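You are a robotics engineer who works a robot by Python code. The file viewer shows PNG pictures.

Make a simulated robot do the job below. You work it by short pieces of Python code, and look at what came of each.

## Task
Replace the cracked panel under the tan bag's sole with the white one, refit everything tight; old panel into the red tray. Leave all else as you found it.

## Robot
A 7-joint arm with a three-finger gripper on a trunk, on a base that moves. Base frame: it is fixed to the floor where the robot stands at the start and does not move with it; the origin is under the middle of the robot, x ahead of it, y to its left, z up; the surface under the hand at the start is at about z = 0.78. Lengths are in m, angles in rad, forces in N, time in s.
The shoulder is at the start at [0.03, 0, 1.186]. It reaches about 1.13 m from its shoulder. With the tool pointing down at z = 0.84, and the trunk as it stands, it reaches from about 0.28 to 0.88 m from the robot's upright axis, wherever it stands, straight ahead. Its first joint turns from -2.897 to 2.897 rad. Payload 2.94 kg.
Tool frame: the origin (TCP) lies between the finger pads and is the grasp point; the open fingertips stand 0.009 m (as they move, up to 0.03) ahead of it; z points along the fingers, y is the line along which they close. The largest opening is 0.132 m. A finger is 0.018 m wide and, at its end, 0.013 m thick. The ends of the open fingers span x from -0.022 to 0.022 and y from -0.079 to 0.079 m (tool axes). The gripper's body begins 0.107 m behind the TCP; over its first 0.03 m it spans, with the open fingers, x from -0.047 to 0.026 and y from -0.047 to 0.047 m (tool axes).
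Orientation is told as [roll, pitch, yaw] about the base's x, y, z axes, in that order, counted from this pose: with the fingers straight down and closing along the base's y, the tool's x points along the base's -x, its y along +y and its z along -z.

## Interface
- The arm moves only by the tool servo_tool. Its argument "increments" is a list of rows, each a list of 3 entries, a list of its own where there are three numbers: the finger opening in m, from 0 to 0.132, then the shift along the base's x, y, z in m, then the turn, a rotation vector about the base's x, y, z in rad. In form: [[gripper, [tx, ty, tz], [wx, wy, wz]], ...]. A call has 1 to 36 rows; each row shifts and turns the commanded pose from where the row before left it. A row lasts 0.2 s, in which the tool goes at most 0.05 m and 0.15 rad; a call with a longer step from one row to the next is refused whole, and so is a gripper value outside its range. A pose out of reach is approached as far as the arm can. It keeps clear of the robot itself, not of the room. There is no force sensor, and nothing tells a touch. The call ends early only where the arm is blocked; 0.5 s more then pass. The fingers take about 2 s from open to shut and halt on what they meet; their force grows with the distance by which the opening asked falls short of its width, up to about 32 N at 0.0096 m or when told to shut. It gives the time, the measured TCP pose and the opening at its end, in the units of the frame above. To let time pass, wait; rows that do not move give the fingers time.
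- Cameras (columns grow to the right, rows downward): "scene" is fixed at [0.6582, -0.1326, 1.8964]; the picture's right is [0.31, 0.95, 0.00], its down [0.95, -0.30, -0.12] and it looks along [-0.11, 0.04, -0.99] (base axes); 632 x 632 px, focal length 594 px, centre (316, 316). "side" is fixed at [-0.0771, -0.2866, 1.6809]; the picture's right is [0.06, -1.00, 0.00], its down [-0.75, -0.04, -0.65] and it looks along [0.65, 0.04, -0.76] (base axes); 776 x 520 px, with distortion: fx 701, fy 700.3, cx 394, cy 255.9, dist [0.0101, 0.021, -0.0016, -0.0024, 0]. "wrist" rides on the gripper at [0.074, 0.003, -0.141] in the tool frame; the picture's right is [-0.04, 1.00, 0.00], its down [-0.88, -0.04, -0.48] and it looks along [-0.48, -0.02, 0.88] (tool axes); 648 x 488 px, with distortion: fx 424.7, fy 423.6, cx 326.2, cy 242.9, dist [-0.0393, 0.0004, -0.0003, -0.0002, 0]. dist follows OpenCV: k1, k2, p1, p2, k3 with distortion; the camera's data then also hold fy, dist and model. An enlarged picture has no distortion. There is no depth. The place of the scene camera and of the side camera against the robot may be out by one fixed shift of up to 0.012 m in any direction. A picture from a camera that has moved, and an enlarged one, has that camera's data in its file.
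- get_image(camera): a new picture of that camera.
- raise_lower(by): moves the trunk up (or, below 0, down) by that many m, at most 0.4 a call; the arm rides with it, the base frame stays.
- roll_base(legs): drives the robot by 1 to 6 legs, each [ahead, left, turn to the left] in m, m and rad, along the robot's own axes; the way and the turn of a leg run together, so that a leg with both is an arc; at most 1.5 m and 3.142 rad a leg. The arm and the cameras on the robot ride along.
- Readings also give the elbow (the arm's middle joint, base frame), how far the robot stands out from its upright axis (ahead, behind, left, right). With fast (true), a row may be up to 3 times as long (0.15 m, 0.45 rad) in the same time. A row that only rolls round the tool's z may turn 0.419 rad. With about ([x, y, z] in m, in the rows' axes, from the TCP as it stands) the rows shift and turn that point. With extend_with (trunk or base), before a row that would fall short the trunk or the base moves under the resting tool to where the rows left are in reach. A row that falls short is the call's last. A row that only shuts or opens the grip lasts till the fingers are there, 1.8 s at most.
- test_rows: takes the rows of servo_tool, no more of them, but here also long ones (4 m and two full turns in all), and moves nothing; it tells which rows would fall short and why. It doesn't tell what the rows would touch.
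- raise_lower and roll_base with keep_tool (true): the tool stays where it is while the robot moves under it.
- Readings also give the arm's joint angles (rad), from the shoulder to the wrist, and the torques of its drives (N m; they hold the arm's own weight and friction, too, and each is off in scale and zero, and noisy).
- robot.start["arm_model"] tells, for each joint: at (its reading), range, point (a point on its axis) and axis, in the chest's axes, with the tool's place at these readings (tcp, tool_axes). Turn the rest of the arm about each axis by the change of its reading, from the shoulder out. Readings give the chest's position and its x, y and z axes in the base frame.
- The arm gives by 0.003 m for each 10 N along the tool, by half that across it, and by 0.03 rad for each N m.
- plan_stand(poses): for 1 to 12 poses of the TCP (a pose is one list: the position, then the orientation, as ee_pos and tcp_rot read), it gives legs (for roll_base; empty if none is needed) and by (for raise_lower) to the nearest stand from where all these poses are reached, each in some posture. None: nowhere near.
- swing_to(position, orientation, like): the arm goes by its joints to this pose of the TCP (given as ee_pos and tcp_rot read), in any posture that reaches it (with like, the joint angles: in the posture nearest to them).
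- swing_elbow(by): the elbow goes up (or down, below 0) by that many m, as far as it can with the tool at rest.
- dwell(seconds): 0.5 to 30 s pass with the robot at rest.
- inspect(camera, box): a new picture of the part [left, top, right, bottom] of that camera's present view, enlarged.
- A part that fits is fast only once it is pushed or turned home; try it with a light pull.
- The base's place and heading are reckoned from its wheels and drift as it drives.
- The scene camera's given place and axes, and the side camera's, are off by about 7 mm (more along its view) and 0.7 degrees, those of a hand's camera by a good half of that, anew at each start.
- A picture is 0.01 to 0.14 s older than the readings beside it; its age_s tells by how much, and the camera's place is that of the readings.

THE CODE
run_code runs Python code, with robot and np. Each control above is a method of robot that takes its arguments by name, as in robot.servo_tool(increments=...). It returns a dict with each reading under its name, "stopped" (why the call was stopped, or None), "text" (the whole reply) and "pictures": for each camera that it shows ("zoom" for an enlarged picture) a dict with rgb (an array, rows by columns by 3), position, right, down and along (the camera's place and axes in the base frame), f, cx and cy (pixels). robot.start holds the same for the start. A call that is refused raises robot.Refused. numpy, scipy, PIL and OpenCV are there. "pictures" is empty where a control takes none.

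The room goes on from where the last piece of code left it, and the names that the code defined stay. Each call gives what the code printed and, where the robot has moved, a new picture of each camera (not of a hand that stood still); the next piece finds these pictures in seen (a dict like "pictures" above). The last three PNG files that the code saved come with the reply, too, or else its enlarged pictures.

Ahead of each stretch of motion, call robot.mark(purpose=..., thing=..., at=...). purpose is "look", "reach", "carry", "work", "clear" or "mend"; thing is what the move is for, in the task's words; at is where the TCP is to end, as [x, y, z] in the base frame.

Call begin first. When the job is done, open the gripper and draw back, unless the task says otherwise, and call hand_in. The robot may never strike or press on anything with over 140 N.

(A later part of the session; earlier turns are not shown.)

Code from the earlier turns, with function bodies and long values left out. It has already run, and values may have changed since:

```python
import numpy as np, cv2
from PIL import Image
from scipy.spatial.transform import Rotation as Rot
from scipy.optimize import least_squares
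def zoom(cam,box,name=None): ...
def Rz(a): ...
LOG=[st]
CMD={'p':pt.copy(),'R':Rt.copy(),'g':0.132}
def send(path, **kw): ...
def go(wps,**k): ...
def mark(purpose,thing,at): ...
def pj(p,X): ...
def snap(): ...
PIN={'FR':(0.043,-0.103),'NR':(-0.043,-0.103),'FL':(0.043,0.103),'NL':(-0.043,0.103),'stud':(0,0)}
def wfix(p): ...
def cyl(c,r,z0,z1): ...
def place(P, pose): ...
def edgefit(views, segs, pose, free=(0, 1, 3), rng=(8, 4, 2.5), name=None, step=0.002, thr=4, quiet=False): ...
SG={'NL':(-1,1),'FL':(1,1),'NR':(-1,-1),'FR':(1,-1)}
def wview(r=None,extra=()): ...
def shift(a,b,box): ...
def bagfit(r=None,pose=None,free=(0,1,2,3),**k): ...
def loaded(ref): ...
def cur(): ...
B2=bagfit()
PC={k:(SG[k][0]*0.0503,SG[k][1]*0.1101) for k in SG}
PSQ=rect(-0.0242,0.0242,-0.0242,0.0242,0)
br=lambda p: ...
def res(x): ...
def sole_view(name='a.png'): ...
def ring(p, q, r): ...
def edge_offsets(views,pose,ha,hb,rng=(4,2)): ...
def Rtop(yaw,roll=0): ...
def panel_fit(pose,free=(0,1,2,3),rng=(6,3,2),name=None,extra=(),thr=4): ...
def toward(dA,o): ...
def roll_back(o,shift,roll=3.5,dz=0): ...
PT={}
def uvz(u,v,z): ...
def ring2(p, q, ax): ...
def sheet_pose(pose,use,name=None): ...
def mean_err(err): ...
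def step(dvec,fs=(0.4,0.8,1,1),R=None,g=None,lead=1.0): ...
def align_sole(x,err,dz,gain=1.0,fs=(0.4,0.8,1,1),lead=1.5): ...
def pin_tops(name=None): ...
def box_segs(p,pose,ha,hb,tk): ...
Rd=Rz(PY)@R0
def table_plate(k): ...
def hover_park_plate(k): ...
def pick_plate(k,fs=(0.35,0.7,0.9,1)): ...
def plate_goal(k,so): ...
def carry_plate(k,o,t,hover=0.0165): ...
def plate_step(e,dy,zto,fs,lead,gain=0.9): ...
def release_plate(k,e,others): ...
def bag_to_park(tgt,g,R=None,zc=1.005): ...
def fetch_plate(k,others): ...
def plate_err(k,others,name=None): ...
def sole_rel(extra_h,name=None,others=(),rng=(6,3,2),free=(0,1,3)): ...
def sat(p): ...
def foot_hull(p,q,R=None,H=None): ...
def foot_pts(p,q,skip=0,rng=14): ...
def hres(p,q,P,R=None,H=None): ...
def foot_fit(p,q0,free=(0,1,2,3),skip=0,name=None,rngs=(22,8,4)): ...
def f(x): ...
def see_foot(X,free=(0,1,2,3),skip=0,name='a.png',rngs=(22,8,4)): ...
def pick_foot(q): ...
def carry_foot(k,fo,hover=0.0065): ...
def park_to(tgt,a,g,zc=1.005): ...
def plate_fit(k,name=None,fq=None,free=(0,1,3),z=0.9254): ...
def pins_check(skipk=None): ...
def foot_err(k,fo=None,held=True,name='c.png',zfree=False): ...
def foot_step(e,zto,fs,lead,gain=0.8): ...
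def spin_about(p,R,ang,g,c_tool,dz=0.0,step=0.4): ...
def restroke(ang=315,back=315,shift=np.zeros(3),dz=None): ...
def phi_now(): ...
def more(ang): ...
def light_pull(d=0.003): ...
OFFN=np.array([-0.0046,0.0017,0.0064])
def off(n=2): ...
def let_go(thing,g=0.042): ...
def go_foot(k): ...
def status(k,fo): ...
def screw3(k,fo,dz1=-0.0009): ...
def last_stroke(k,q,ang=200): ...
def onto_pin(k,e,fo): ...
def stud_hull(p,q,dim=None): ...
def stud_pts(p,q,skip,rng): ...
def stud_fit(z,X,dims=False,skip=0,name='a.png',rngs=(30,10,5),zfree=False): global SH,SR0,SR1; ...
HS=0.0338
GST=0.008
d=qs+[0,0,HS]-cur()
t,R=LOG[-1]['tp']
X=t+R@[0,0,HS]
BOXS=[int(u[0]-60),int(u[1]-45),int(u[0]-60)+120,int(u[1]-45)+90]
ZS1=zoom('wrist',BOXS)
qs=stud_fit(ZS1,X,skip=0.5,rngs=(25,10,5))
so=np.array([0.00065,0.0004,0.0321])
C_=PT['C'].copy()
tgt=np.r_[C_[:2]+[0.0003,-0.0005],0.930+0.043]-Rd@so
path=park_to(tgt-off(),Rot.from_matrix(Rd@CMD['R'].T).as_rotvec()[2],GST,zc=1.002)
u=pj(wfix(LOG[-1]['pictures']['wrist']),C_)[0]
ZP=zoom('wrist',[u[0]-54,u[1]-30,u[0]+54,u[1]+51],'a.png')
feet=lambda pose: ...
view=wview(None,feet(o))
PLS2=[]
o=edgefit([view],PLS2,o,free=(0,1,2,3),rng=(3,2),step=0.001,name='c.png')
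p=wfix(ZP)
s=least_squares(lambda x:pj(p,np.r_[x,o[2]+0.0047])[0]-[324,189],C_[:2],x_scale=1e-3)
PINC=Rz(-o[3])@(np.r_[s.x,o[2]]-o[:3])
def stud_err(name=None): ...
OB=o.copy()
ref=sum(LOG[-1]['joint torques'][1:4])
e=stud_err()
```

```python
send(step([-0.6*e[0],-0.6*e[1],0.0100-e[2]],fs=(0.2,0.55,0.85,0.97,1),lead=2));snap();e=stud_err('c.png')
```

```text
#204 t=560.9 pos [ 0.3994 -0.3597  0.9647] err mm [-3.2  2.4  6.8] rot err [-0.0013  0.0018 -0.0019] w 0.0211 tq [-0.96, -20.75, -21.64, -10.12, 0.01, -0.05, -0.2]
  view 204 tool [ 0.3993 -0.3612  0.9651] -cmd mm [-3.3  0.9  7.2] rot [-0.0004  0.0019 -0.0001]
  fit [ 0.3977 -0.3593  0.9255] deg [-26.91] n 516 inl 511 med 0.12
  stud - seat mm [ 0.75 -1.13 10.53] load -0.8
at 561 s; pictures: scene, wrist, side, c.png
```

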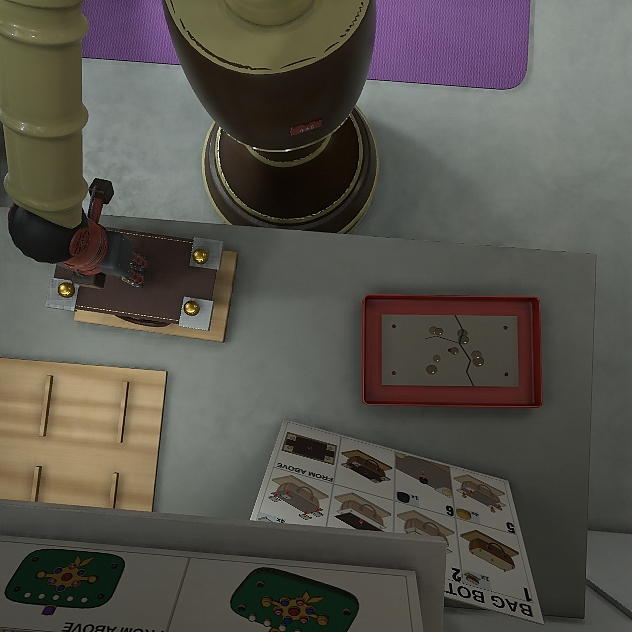

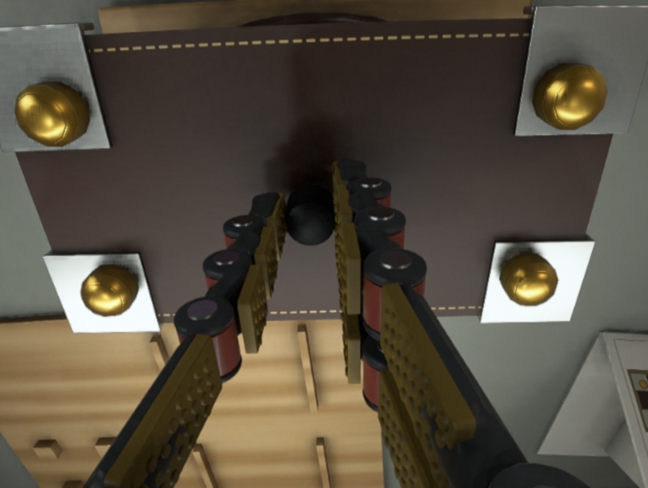

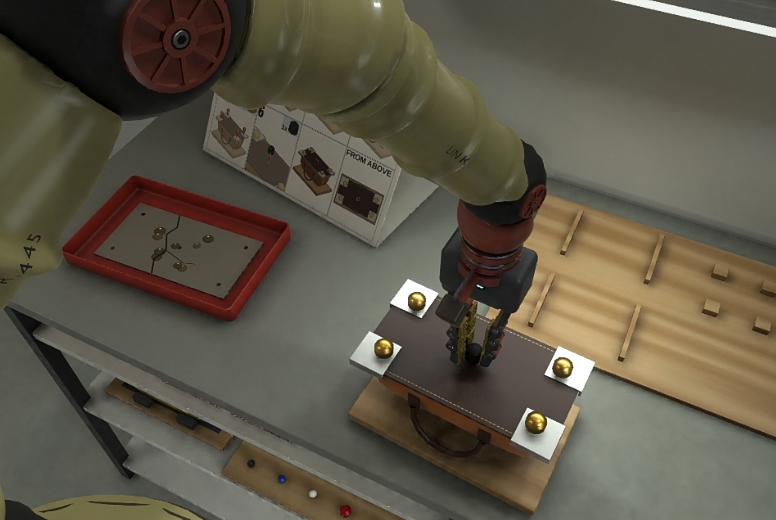

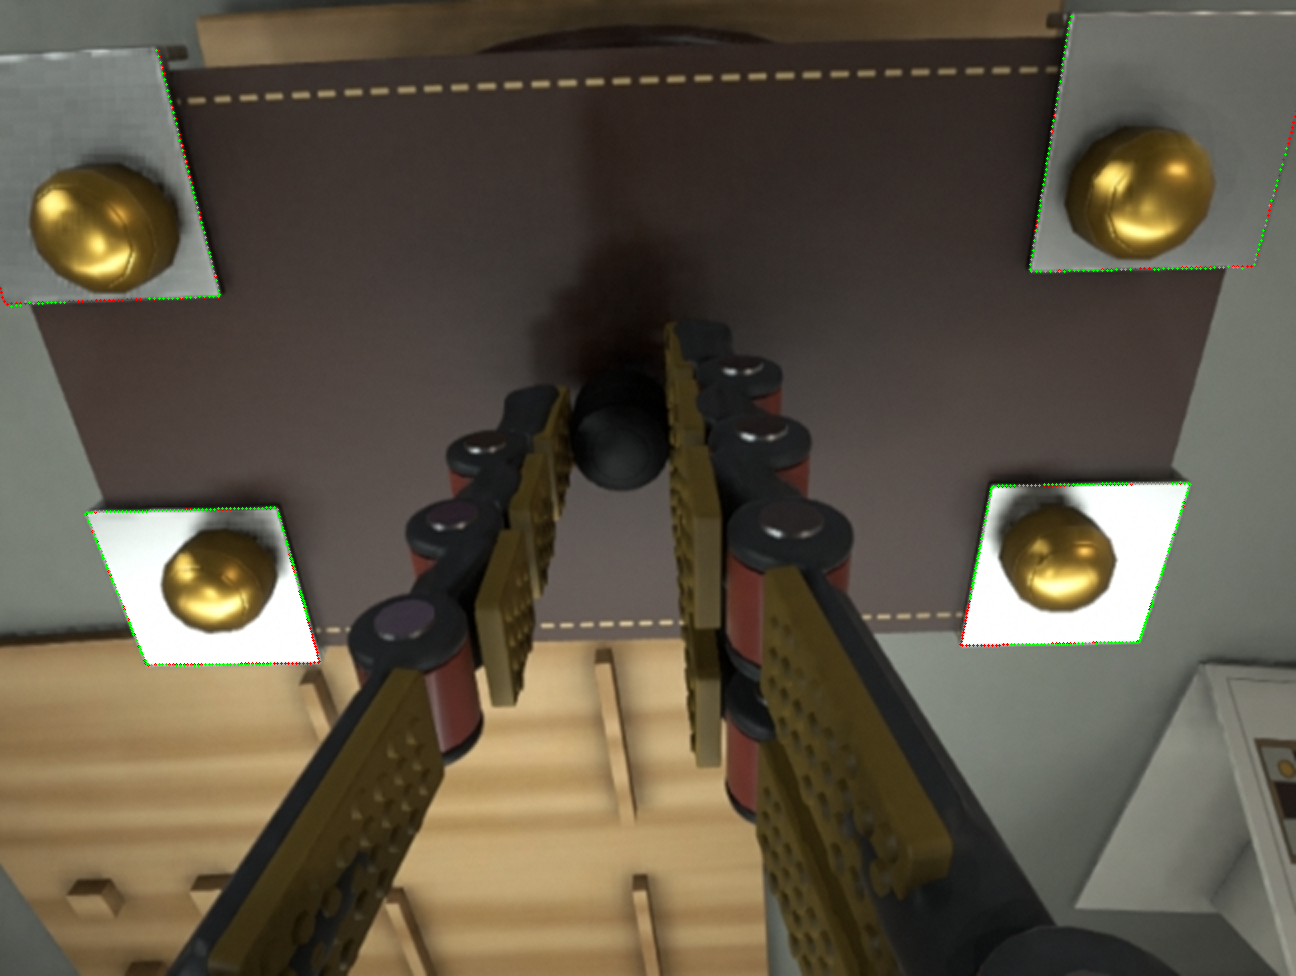

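```python
send(step([-0.8*e[0],-0.8*e[1],0.0-e[2]],fs=(0.04,0.12,0.35,0.65,0.9,1),lead=25));snap();e=stud_err()
ZS2=zoom('wrist',BOXS);Image.fromarray((255*(ZS2['rgb']/255.)**0.55).astype(np.uint8)).save('a.png');print(shift(ZS1,ZS2,(230,180,430,380)))
```

```text
#205 t=562.4 pos [ 0.3984 -0.3606  0.9546] err mm [-3.6  0.6  7.2] rot err [ 0.0004 -0.0013  0.0001] w 0.0211 tq [0.18, -19.49, -19.97, -9.21, -0.52, 0.04, -0.2]
  view 205 tool [ 0.3983 -0.3589  0.9551] -cmd mm [-3.7  2.3  7.7] rot [ 0.002  -0.0019 -0.0008]
  fit [ 0.3973 -0.3579  0.9252] deg [-26.97] n 466 inl 466 med 0.12
  stud - seat mm [ 0.28 -0.12  0.71] load 3.0
(array([-0.01,  0.83]), 0.762)
at 562 s; pictures: scene, wrist, side, a.png
```

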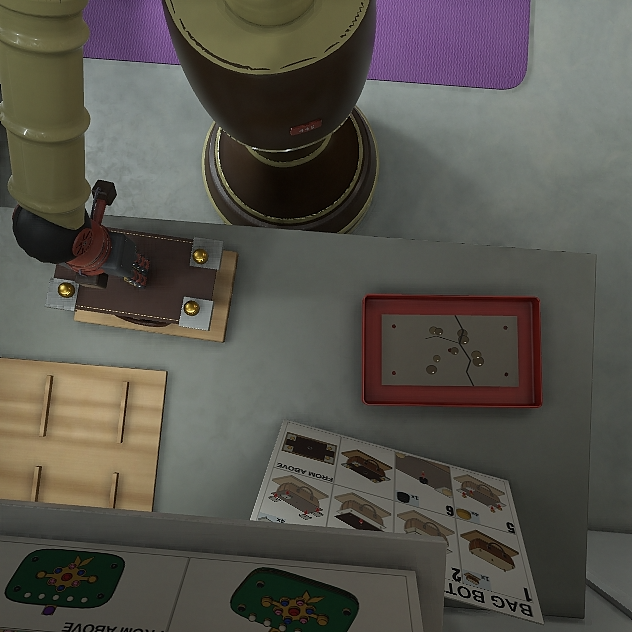

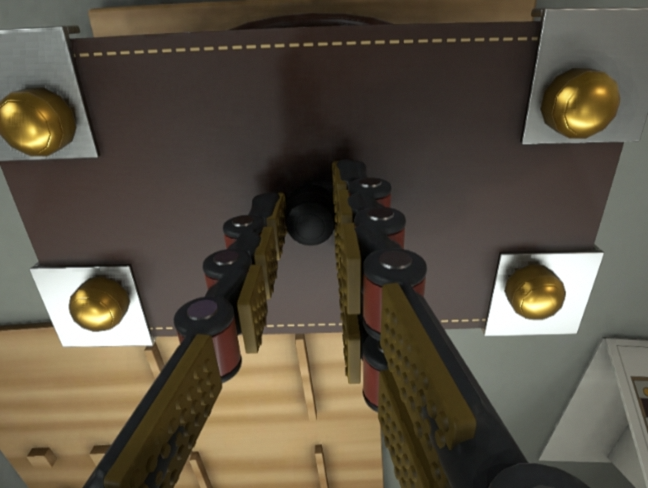

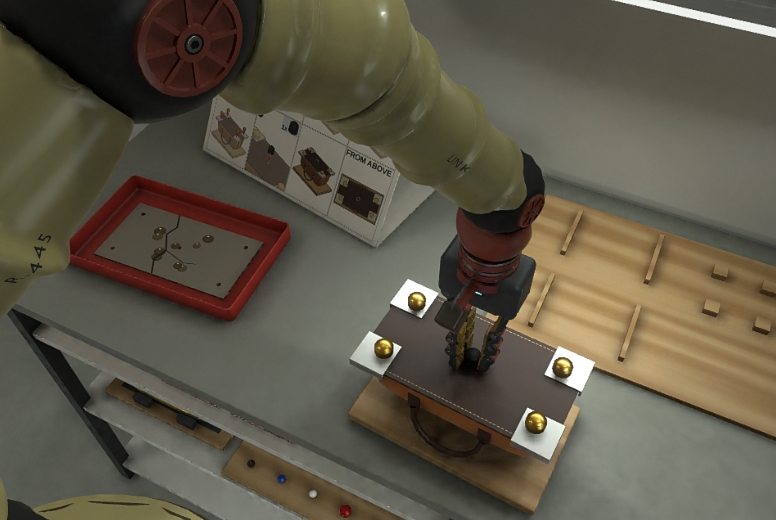

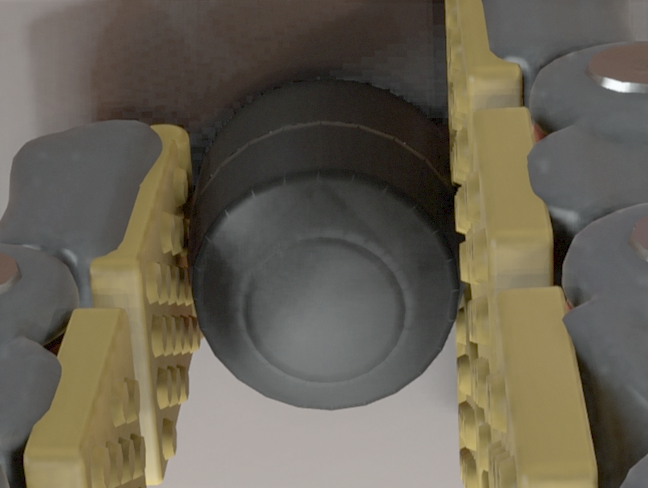

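```python
mark('work','black stud',cur()-[0,0,0.001]);ZSEAT=CMD['p'][2]
send(step([0,0,-0.006],fs=(0.3,0.65,0.9,1,1)));snap();e=stud_err()
ZS3=zoom('wrist',BOXS);Image.fromarray((255*(ZS3['rgb']/255.)**0.55).astype(np.uint8)).save('a.png');print(shift(ZS2,ZS3,(230,180,430,380)))
```

```text
#206 t=563.4 pos [ 0.3984 -0.3605  0.9545] err mm [-3.6  0.7 13.1] rot err [-0.0013 -0.0004  0.0001] w 0.0211 tq [0.45, -12.82, -14.34, -6.8, -0.52, -0.73, -0.16]
  view 206 tool [ 0.3991 -0.3604  0.955 ] -cmd mm [-2.9  0.8 13.6] rot [-0.0006 -0.0015  0.001 ]
  fit [ 0.3981 -0.3595  0.9253] deg [-26.83] n 486 inl 486 med 0.12
  stud - seat mm [ 0.26 -0.13  0.63] load 17.7
(array([-0.08, -0.02]), 0.999)
at 563 s; pictures: scene, wrist, side, a.png
```

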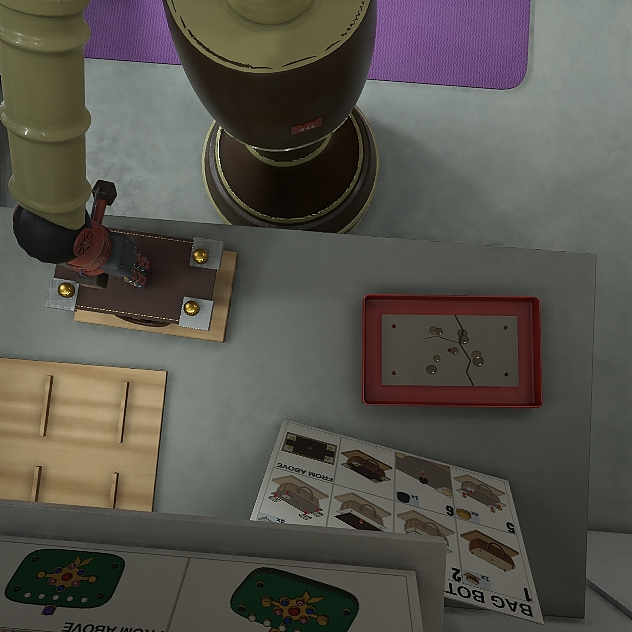

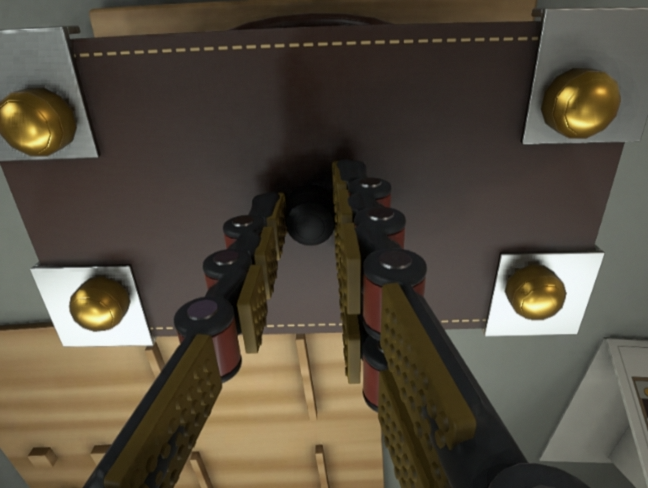

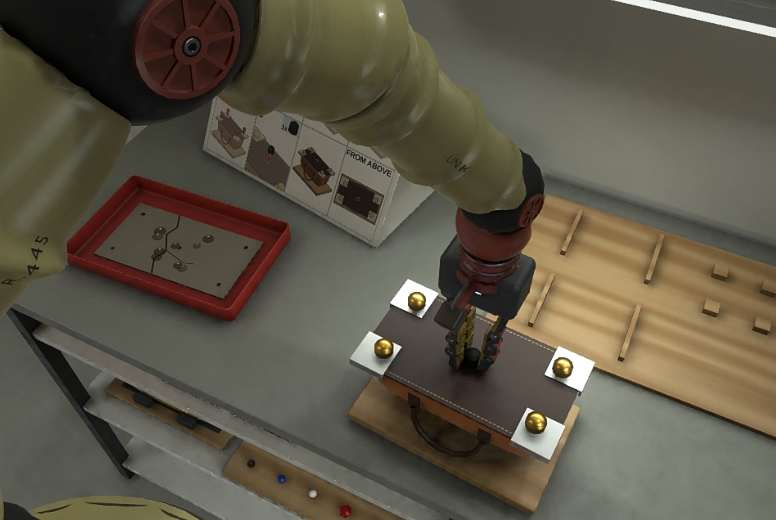

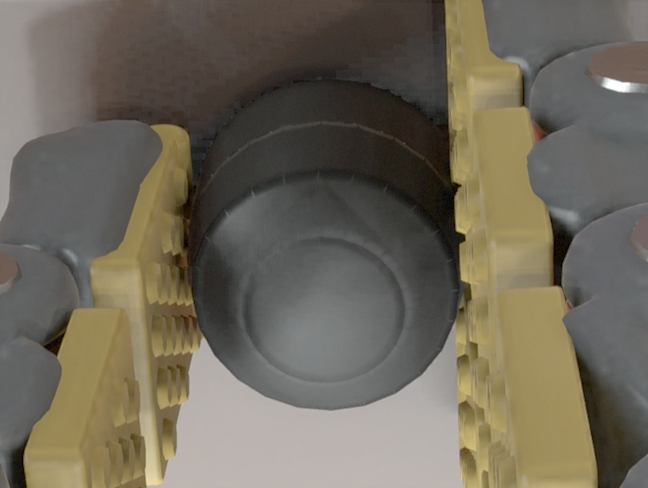

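```python
send(step([0,0,ZSEAT+0.0028-CMD['p'][2]],fs=(0.35,0.7,0.9,1,1)));snap();e=stud_err()
ZS4=zoom('wrist',BOXS);print(shift(ZS3,ZS4,(230,180,430,380)))
```

```text
#207 t=564.5 pos [ 0.3984 -0.3606  0.9545] err mm [-3.6  0.6  4.3] rot err [ 0.0009 -0.0004  0.0001] w 0.0211 tq [0.83, -21.89, -21.37, -9.25, -0.41, 0.37, -0.24]
  view 207 tool [ 0.3991 -0.3604  0.955 ] -cmd mm [-2.9  0.8  4.8] rot [ 0.001  -0.0006  0.0014]
  fit [ 0.3981 -0.3595  0.9253] deg [-26.83] n 485 inl 485 med 0.11
  stud - seat mm [ 0.25 -0.12  0.63] load -0.8
(array([ 0.02, -0.15]), 0.999)
at 565 s; pictures: scene, wrist, side, 826_zoom.png
```

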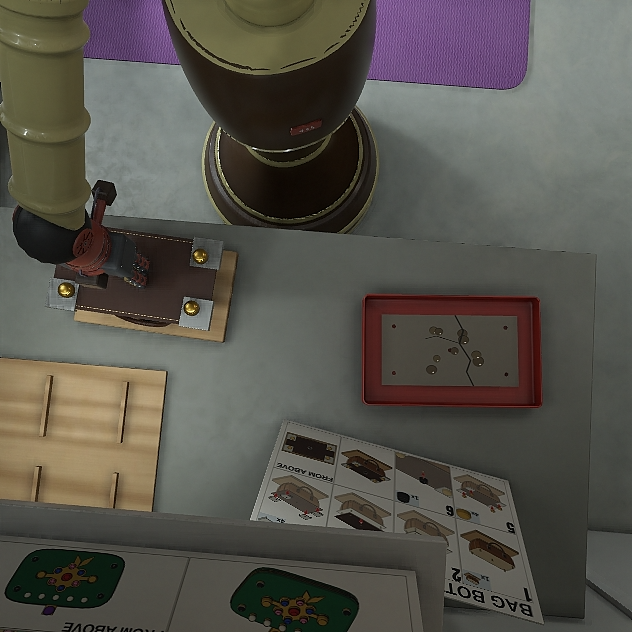

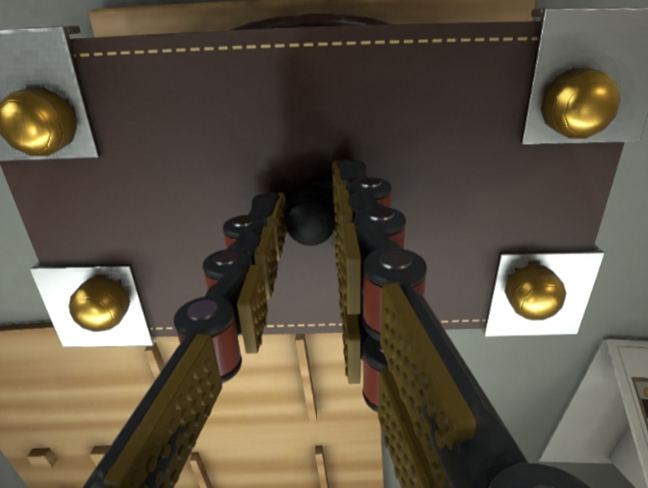

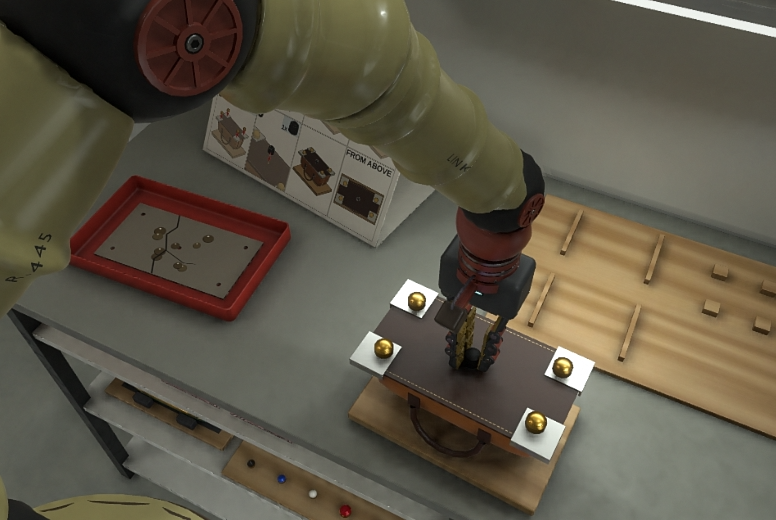

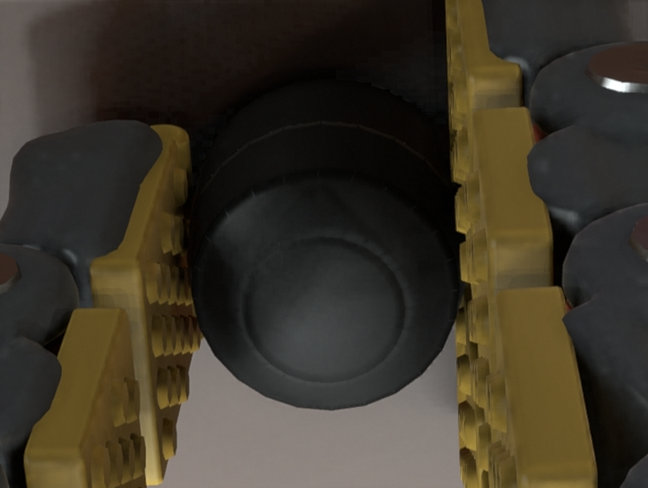

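```python
send(step([0,0,0.0017],fs=(0.6,1,1)));snap();e=stud_err()
ZS4=zoom('wrist',BOXS);print(shift(ZS3,ZS4,(230,180,430,380)))
```

```text
#208 t=565.4 pos [ 0.3995 -0.3599  0.9571] err mm [-2.5  1.3  5.2] rot err [-0.0018 -0.0058 -0.0009] w 0.0211 tq [0.1, -19.86, -20.94, -8.74, -0.32, 0.98, -0.25]
  view 208 tool [ 0.3989 -0.3606  0.9585] -cmd mm [-3.1  0.6  6.6] rot [-0.0029 -0.0045  0.0004]
  fit [ 0.3989 -0.3598  0.926 ] deg [-26.87] n 507 inl 503 med 0.15
  stud - seat mm [-0.59 -0.12  3.42] load 2.1
(array([ 0.15, -0.17]), 0.997)
at 565 s; pictures: scene, wrist, side, 830_zoom.png
```

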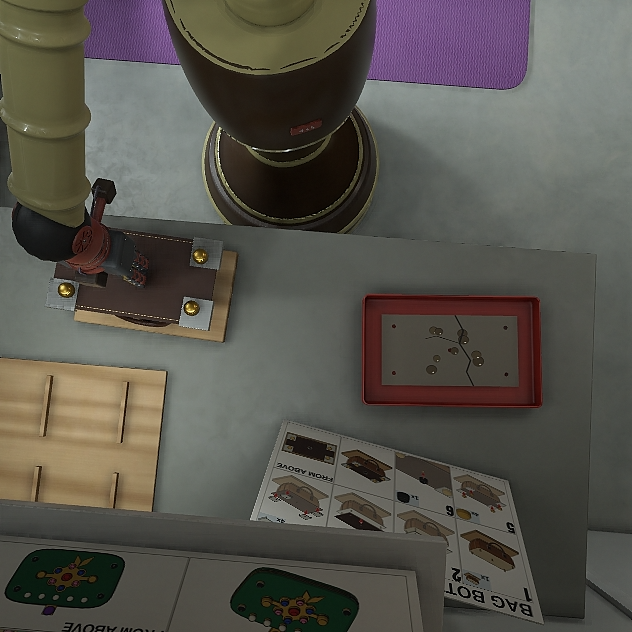

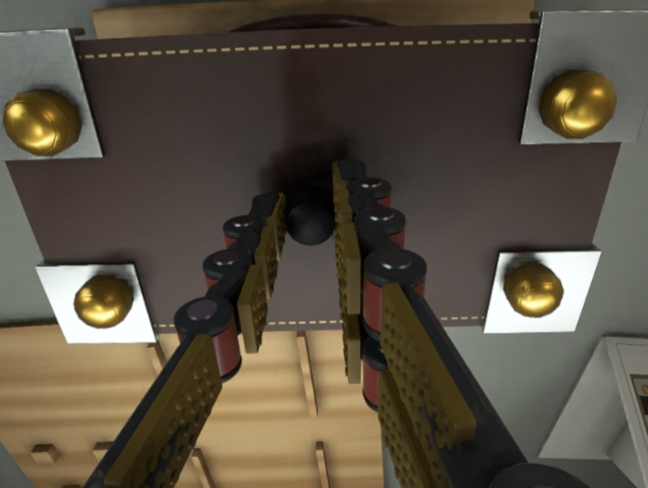

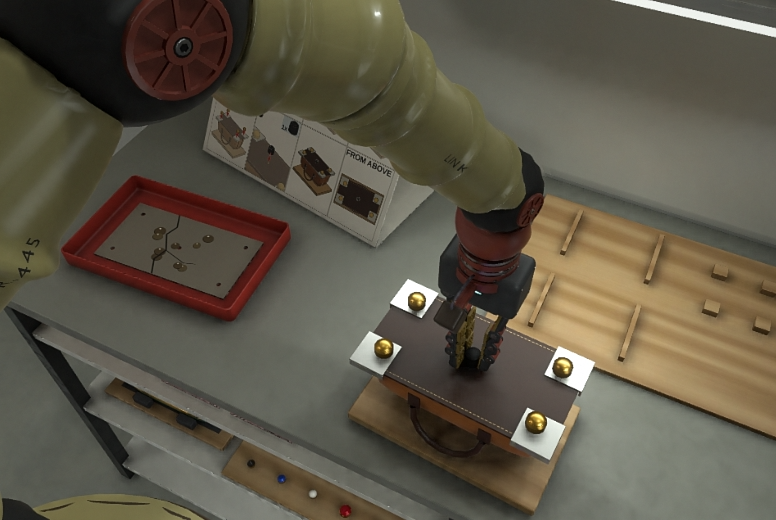

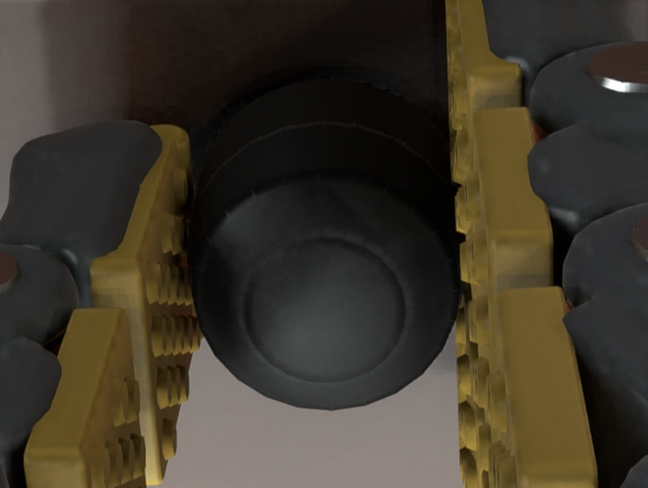

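```python
def relmove(i,j):
    a,b=LOG[i]['pictures']['wrist'],LOG[j]['pictures']['wrist'];out=[]
    for box in ((15,95,110,170),(515,70,630,155),(25,255,165,355),(475,245,610,345)):
        out.append(shift(a,b,box)[0])
    out=np.array(out);sx=((out[1,0]-out[0,0])/510+(out[3,0]-out[2,0])/450)/2
    print(i,j,'px',out.tolist(),'rise mm',round(-sx*205,3))
relmove(205,206);relmove(206,207);relmove(205,207);relmove(207,208)
for i in range(1,9):
    r=LOG[i];print(i,list(r['pictures']),r['ee_pos'],r['joint torques'])
for i in (165,166,176,177): print(i,LOG[i]['joint torques'])
```

```text
205 206 px [[0.27, 0.05], [0.38, 0.05], [0.32, -0.14], [0.43, 0.28]] rise mm -0.047
206 207 px [[-0.01, -0.08], [-0.2, -0.02], [-0.23, 0.15], [-0.09, 0.03]] rise mm 0.006
205 207 px [[0.23, -0.02], [0.19, 0.05], [0.07, 0.04], [0.34, 0.3]] rise mm -0.053
207 208 px [[5.02, 0.15], [-2.23, 0.45], [4.24, -2.56], [-1.97, -2.21]] rise mm 2.872
1 ['scene', 'wrist', 'side'] [0.3927, -0.3542, 1.0618] [-0.32, -19.12, -20.12, -11.1, 0.06, 0.17, -0.25]
2 ['wrist'] [0.3983, -0.3569, 0.9849] [-0.45, -20.31, -19.92, -10.31, 0.04, 0.08, -0.28]
3 [] [0.3972, -0.3563, 0.9544] [-0.28, -20.41, -20.37, -10.04, 0.04, 0.03, -0.26]
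4 ['wrist'] [0.3976, -0.3564, 0.9546] [-1.91, -21.85, -19.97, -9.1, 0.19, 0.01, -0.15]
5 ['wrist'] [0.3959, -0.3562, 0.9671] [-0.27, -20.23, -20.4, -9.6, 0.06, 0.14, -0.25]
6 ['wrist'] [0.3634, -0.6871, 0.8249] [-0.56, -36.22, -24.75, -11.38, 0.16, 0.08, -0.26]
7 ['wrist'] [0.3632, -0.6878, 0.811] [-0.72, -37.14, -25.23, -11.5, -0.11, -0.02, -0.14]
8 [] [0.3639, -0.6869, 0.8101] [-0.63, -36.54, -25.1, -11.68, 0.05, 0.02, -0.18]
165 [0.88, -25.32, -25.27, -12.8, 0.07, -0.76, 0.1]
166 [0.64, -27.67, -26.77, -13.27, -0.02, -0.4, 0.02]
176 [-1.24, -17.26, -20.77, -9.92, 0.64, -0.32, -0.04]
177 [-0.77, -21.65, -25.15, -12.25, 0.43, -0.52, -0.13]
at 565 s; pictures: none, as the robot has not moved
```

```python
mark('mend','black stud',cur()+[0,0,0.009])
send(step([0.0003,0,0.009],fs=(0.3,0.7,1)));snap();e=stud_err()
```

```text
#209 t=566.4 pos [ 0.3971 -0.3602  0.9678] err mm [-5.2  1.   6.9] rot err [-0.0027  0.0013  0.0021] w 0.0211 tq [-0.83, -20.49, -21.22, -9.74, 0.15, -0.06, -0.16]
  view 209 tool [ 0.3973 -0.3605  0.9664] -cmd mm [-5.   0.7  5.5] rot [-0.0019  0.0015  0.0002]
  fit [ 0.3972 -0.3592  0.9245] deg [-26.89] n 510 inl 510 med 0.15
  stud - seat mm [-0.7  -0.58 12.82] load 0.2
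at 566 s; pictures: scene, wrist, side
```

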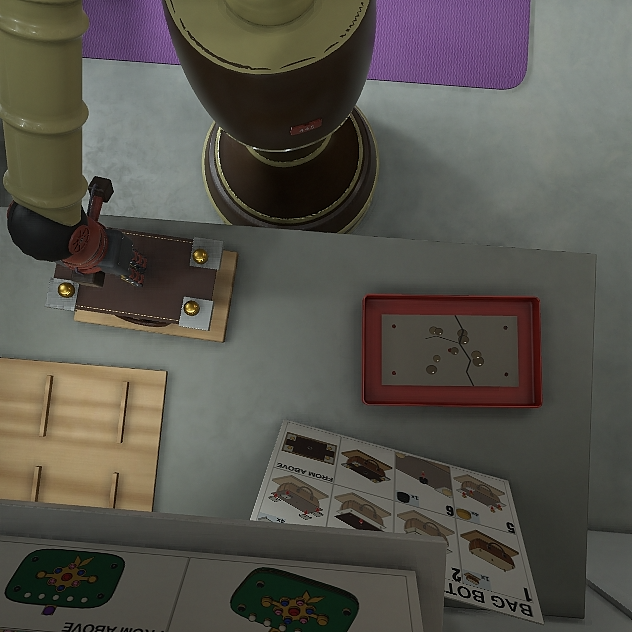

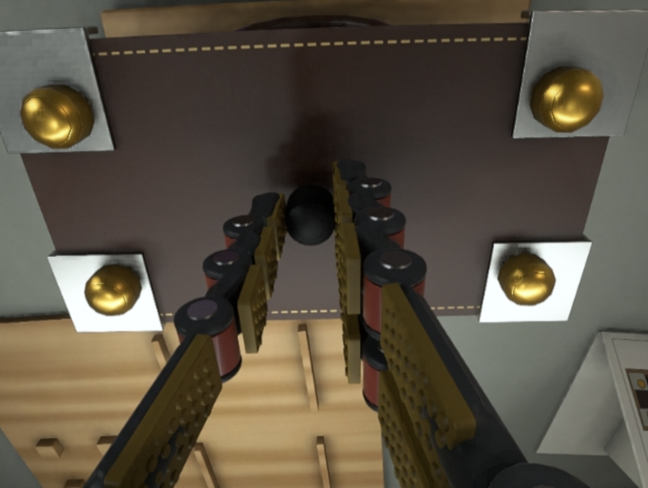

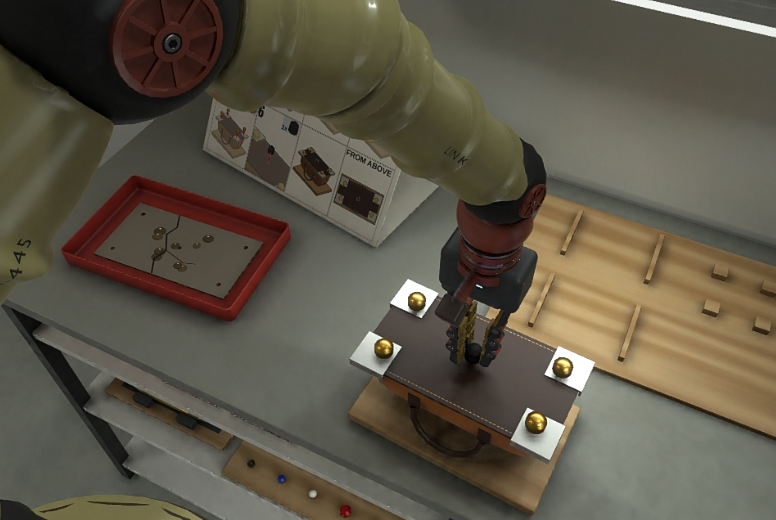

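```python
mark('work','black stud',cur()-[0,0,0.0122])
send(step([-0.5*e[0],-0.6*e[1],ZSEAT-CMD['p'][2]],fs=(0.06,0.25,0.55,0.85,1),lead=20));snap();e=stud_err();iA=len(LOG)-1
assert e[2]<0.002
send(step([0,0,-0.011],fs=(0.25,0.55,0.8,1,1,1)));snap();e=stud_err()
ZS5=zoom('wrist',BOXS);print(shift(ZS3,ZS5,(230,180,430,380)));relmove(iA,iA+1);relmove(206,iA+1)
```

```text
#210 t=567.9 pos [ 0.399  -0.3613  0.9545] err mm [-3.6 -0.4  7.1] rot err [ 0.     -0.0022  0.0011] w 0.0211 tq [0.04, -19.91, -19.98, -8.68, -0.43, -0.01, -0.17]
  view 210 tool [ 0.3983 -0.3593  0.9545] -cmd mm [-4.3  1.6  7.1] rot [ 0.0031 -0.      0.0004]
  fit [ 0.3973 -0.3583  0.9247] deg [-26.88] n 467 inl 465 med 0.13
  stud - seat mm [ 0.26 -0.15  0.65] load 3.1
#211 t=569.1 pos [ 0.399  -0.3612  0.9545] err mm [-3.6 -0.3 18.1] rot err [-0.0022  0.     -0.0039] w 0.0211 tq [-0.76, -9.09, -11.06, -5.2, -0.08, -1.11, -0.28]
  view 211 tool [ 0.3985 -0.3606  0.955 ] -cmd mm [-4.1  0.2 18.6] rot [-0.0027  0.0004  0.0001]
  fit [ 0.3975 -0.3598  0.9253] deg [-26.83] n 477 inl 477 med 0.17
  stud - seat mm [ 0.28 -0.11  0.62] load 26.3
(array([-0.32,  0.36]), 0.999)
210 211 px [[0.37, 0.0], [0.58, 0.21], [0.59, -0.43], [0.47, 0.36]] rise mm -0.015
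206 211 px [[0.18, 0.08], [0.22, -0.01], [0.31, -0.1], [0.28, 0.19]] rise mm -0.001
at 569 s; pictures: scene, wrist, side, 839_zoom.png
```

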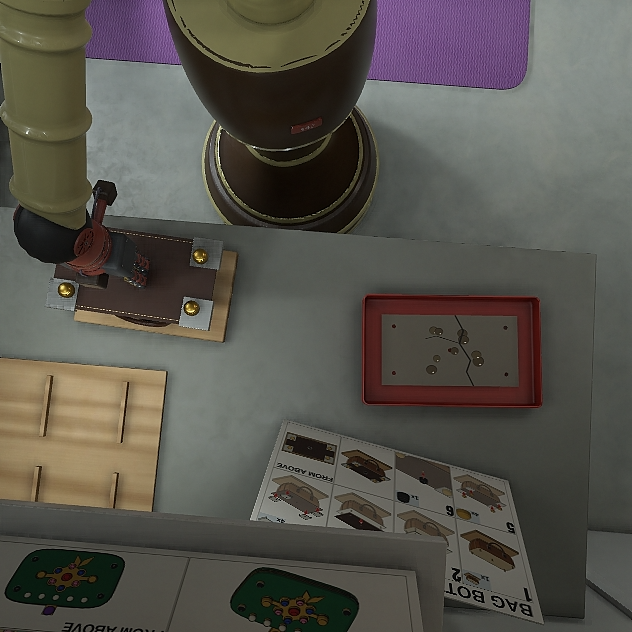

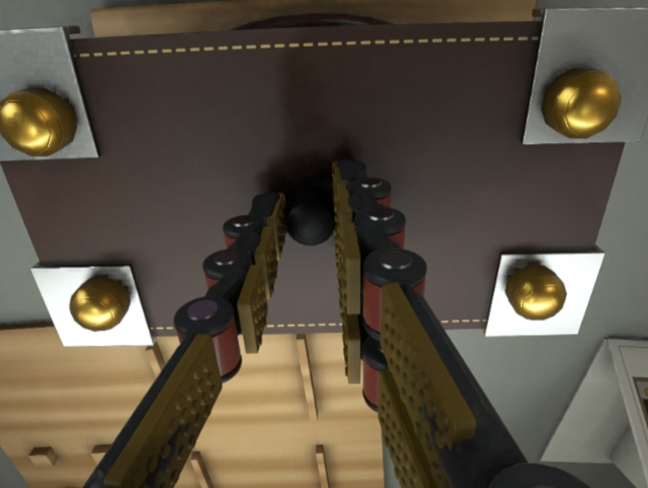

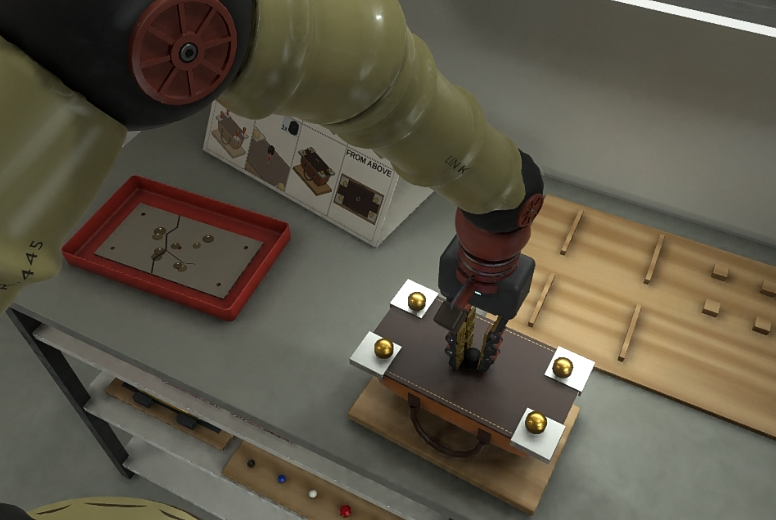

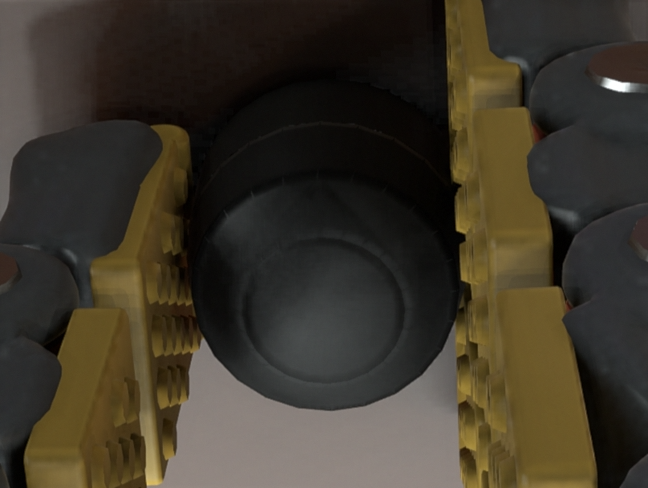

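```python
iB=len(LOG)-1
send(step([0,0,ZSEAT+0.0026-CMD['p'][2]],fs=(0.35,0.65,0.85,0.95,1,1)));snap();e=stud_err();relmove(iB,iB+1)
ZS6=zoom('wrist',BOXS);print(shift(ZS5,ZS6,(230,180,430,380)))
```

```text
#212 t=570.4 pos [ 0.3991 -0.3612  0.9545] err mm [-3.5 -0.3  4.5] rot err [-0.0013  0.0018 -0.0039] w 0.0211 tq [-1.81, -23.53, -23.89, -11.04, 0.32, 0.1, -0.23]
  view 212 tool [ 0.3987 -0.3606  0.955 ] -cmd mm [-4.   0.3  5. ] rot [-0.0026  0.0015  0.    ]
  fit [ 0.3975 -0.3598  0.9253] deg [-26.82] n 483 inl 483 med 0.17
  stud - seat mm [ 0.35 -0.13  0.6 ] load -6.8
211 212 px [[0.05, -0.19], [-0.03, -0.26], [-0.05, -0.07], [0.13, -0.07]] rise mm -0.025
(array([-0.1 , -0.53]), 0.999)
at 570 s; pictures: scene, wrist, side, 843_zoom.png
```

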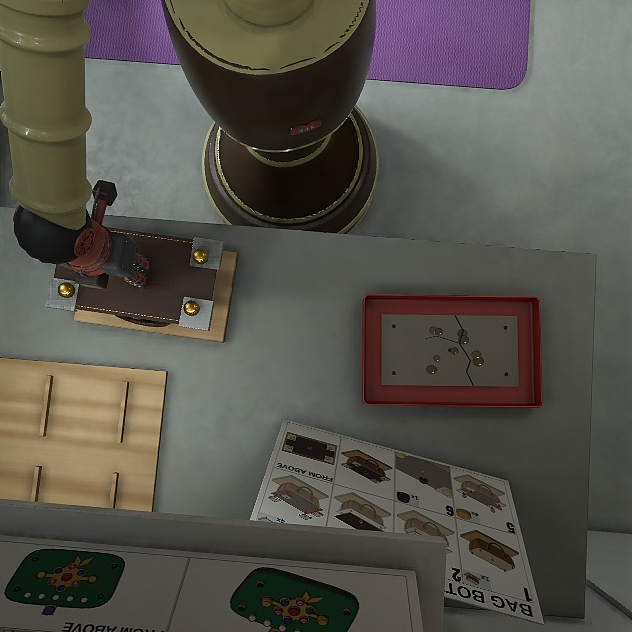

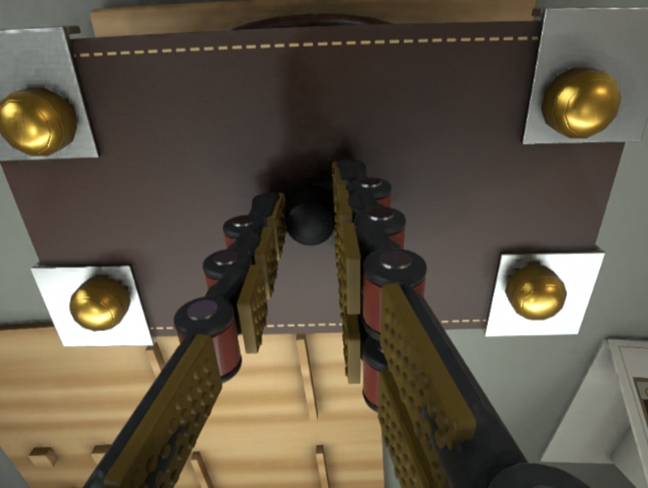

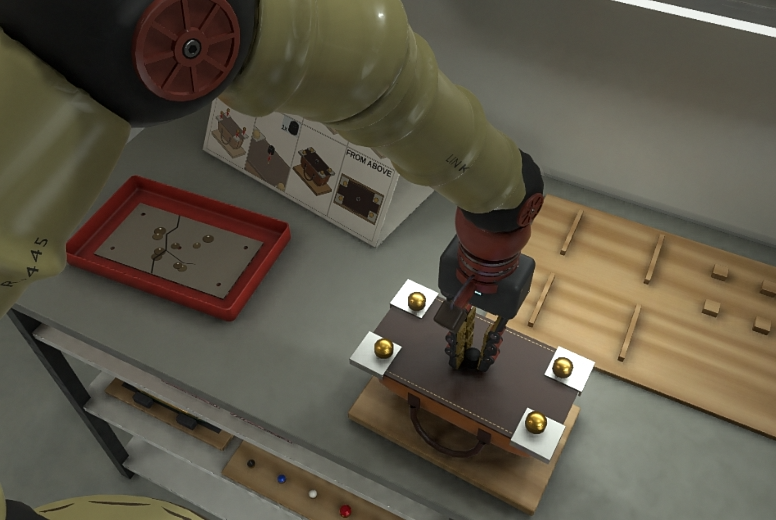

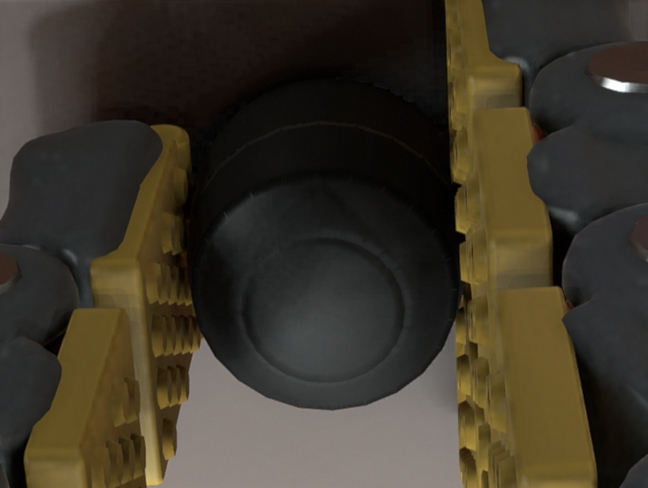

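```python
mark('clear','black stud',[0.40,-0.30,1.10])
p=CMD['p']-[0,0,0.0018];R=CMD['R']
send([(p,R,GST),(p,R,GST),(p,R,0.045)]);snap()
t,R=LOG[-1]['tp'];ZS7=zoom('wrist',BOXS)
o=edgefit([wview(None,feet(B2))],PLS2,OB,free=(0,1,2,3),rng=(6,3,2),step=0.001)
seat=place(PINC+[0,0,-0.003],o)[0]
qs=stud_fit(ZS7,seat+[0.0003,-0.0001,0.0006],rngs=(10,5),name='a.png');print((qs-seat)*1e3)
```

```text
#213 t=571.7 pos [ 0.399  -0.3592  0.9553] err mm [-3.6  1.7  7.1] rot err [-0.0018 -0.0013  0.0021] w 0.0452 tq [-0.55, -20.62, -21.36, -9.53, 0.09, 0.1, -0.25]
  view 213 tool [ 0.3978 -0.3592  0.9555] -cmd mm [-4.8  1.6  7.3] rot [-0.0003 -0.     -0.0021]
  fit [ 0.3966 -0.3584  0.9247] deg [-27.04] n 377 inl 375 med 0.11
  stud [ 0.3972 -0.3588  0.9223] in tool [ 0.72  0.17 33.22] dims [0.011  0.01   0.0157] med 0.48 108
[ 0.2526 -0.2341  0.6   ]
at 572 s; pictures: scene, wrist, side, a.png
```

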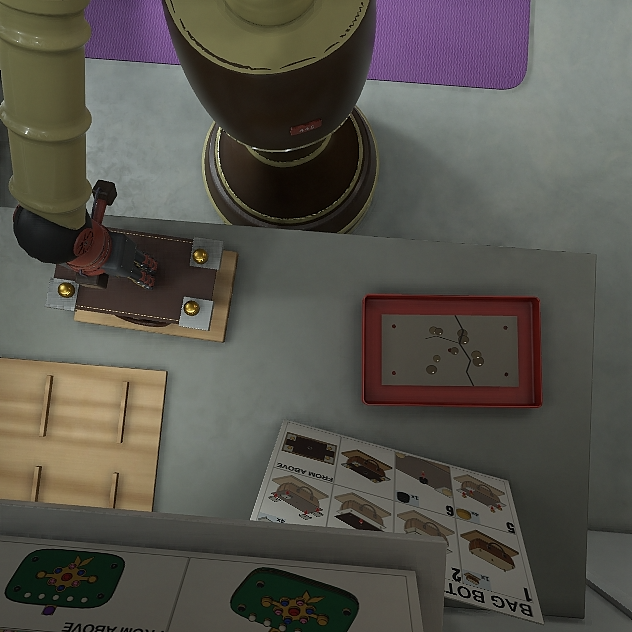

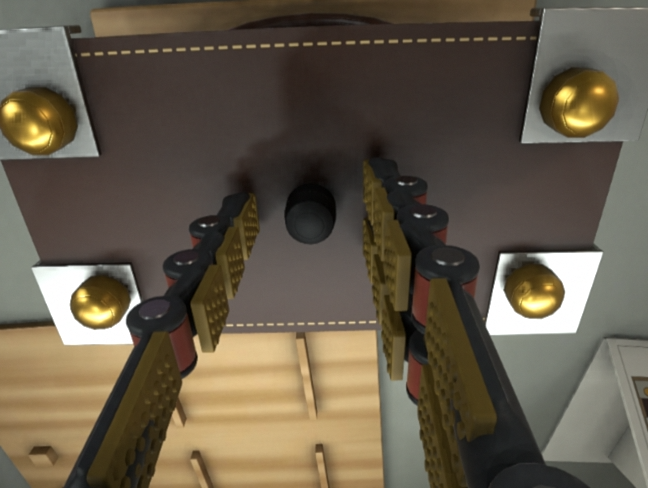

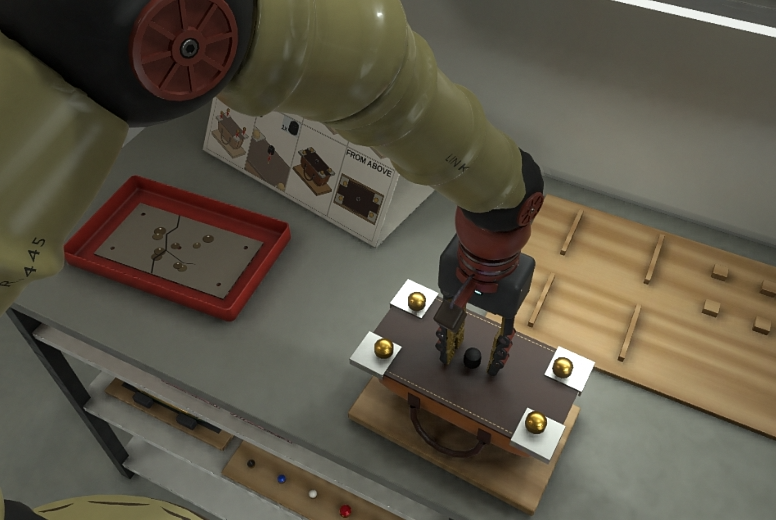

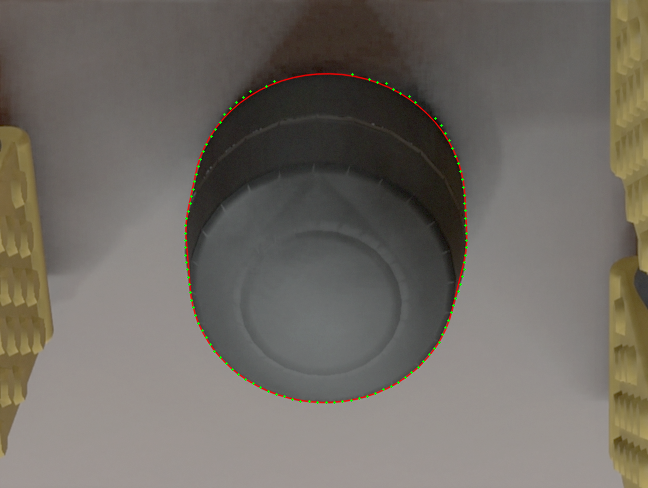

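```python
p=CMD['p'].copy();end=np.array([0.40,-0.30,1.10])-OFFN
go([(p+[0,0,0.06],None,0.06),(end,None,0.125)],v=0.04,blend=0.025);snap()
a=robot.start['pictures'];b={c:robot.get_image(camera=c)['pictures'][c] for c in ('scene','side')}
Image.fromarray(np.hstack([a['scene']['rgb'],b['scene']['rgb']])).save('a.png')
Image.fromarray(np.hstack([a['side']['rgb'],b['side']['rgb']])).save('b.png')
zoom('side',[330,265,630,466],'c.png');
```

```text
#214 t=573.4 pos [ 0.3995 -0.3001  1.1   ] err mm [-5.1  1.6  6.4] rot err [-0.0022  0.0045 -0.0009] w 0.1251 tq [-0.56, -15.35, -20.51, -12.11, 0.17, 0.14, -0.26]
  view 214 tool [ 0.3998 -0.3003  1.0994] -cmd mm [-4.8  1.4  5.8] rot [0.0009 0.0044 0.0006]
at 573 s; pictures: scene, wrist, side, a.png, b.png, c.png
```

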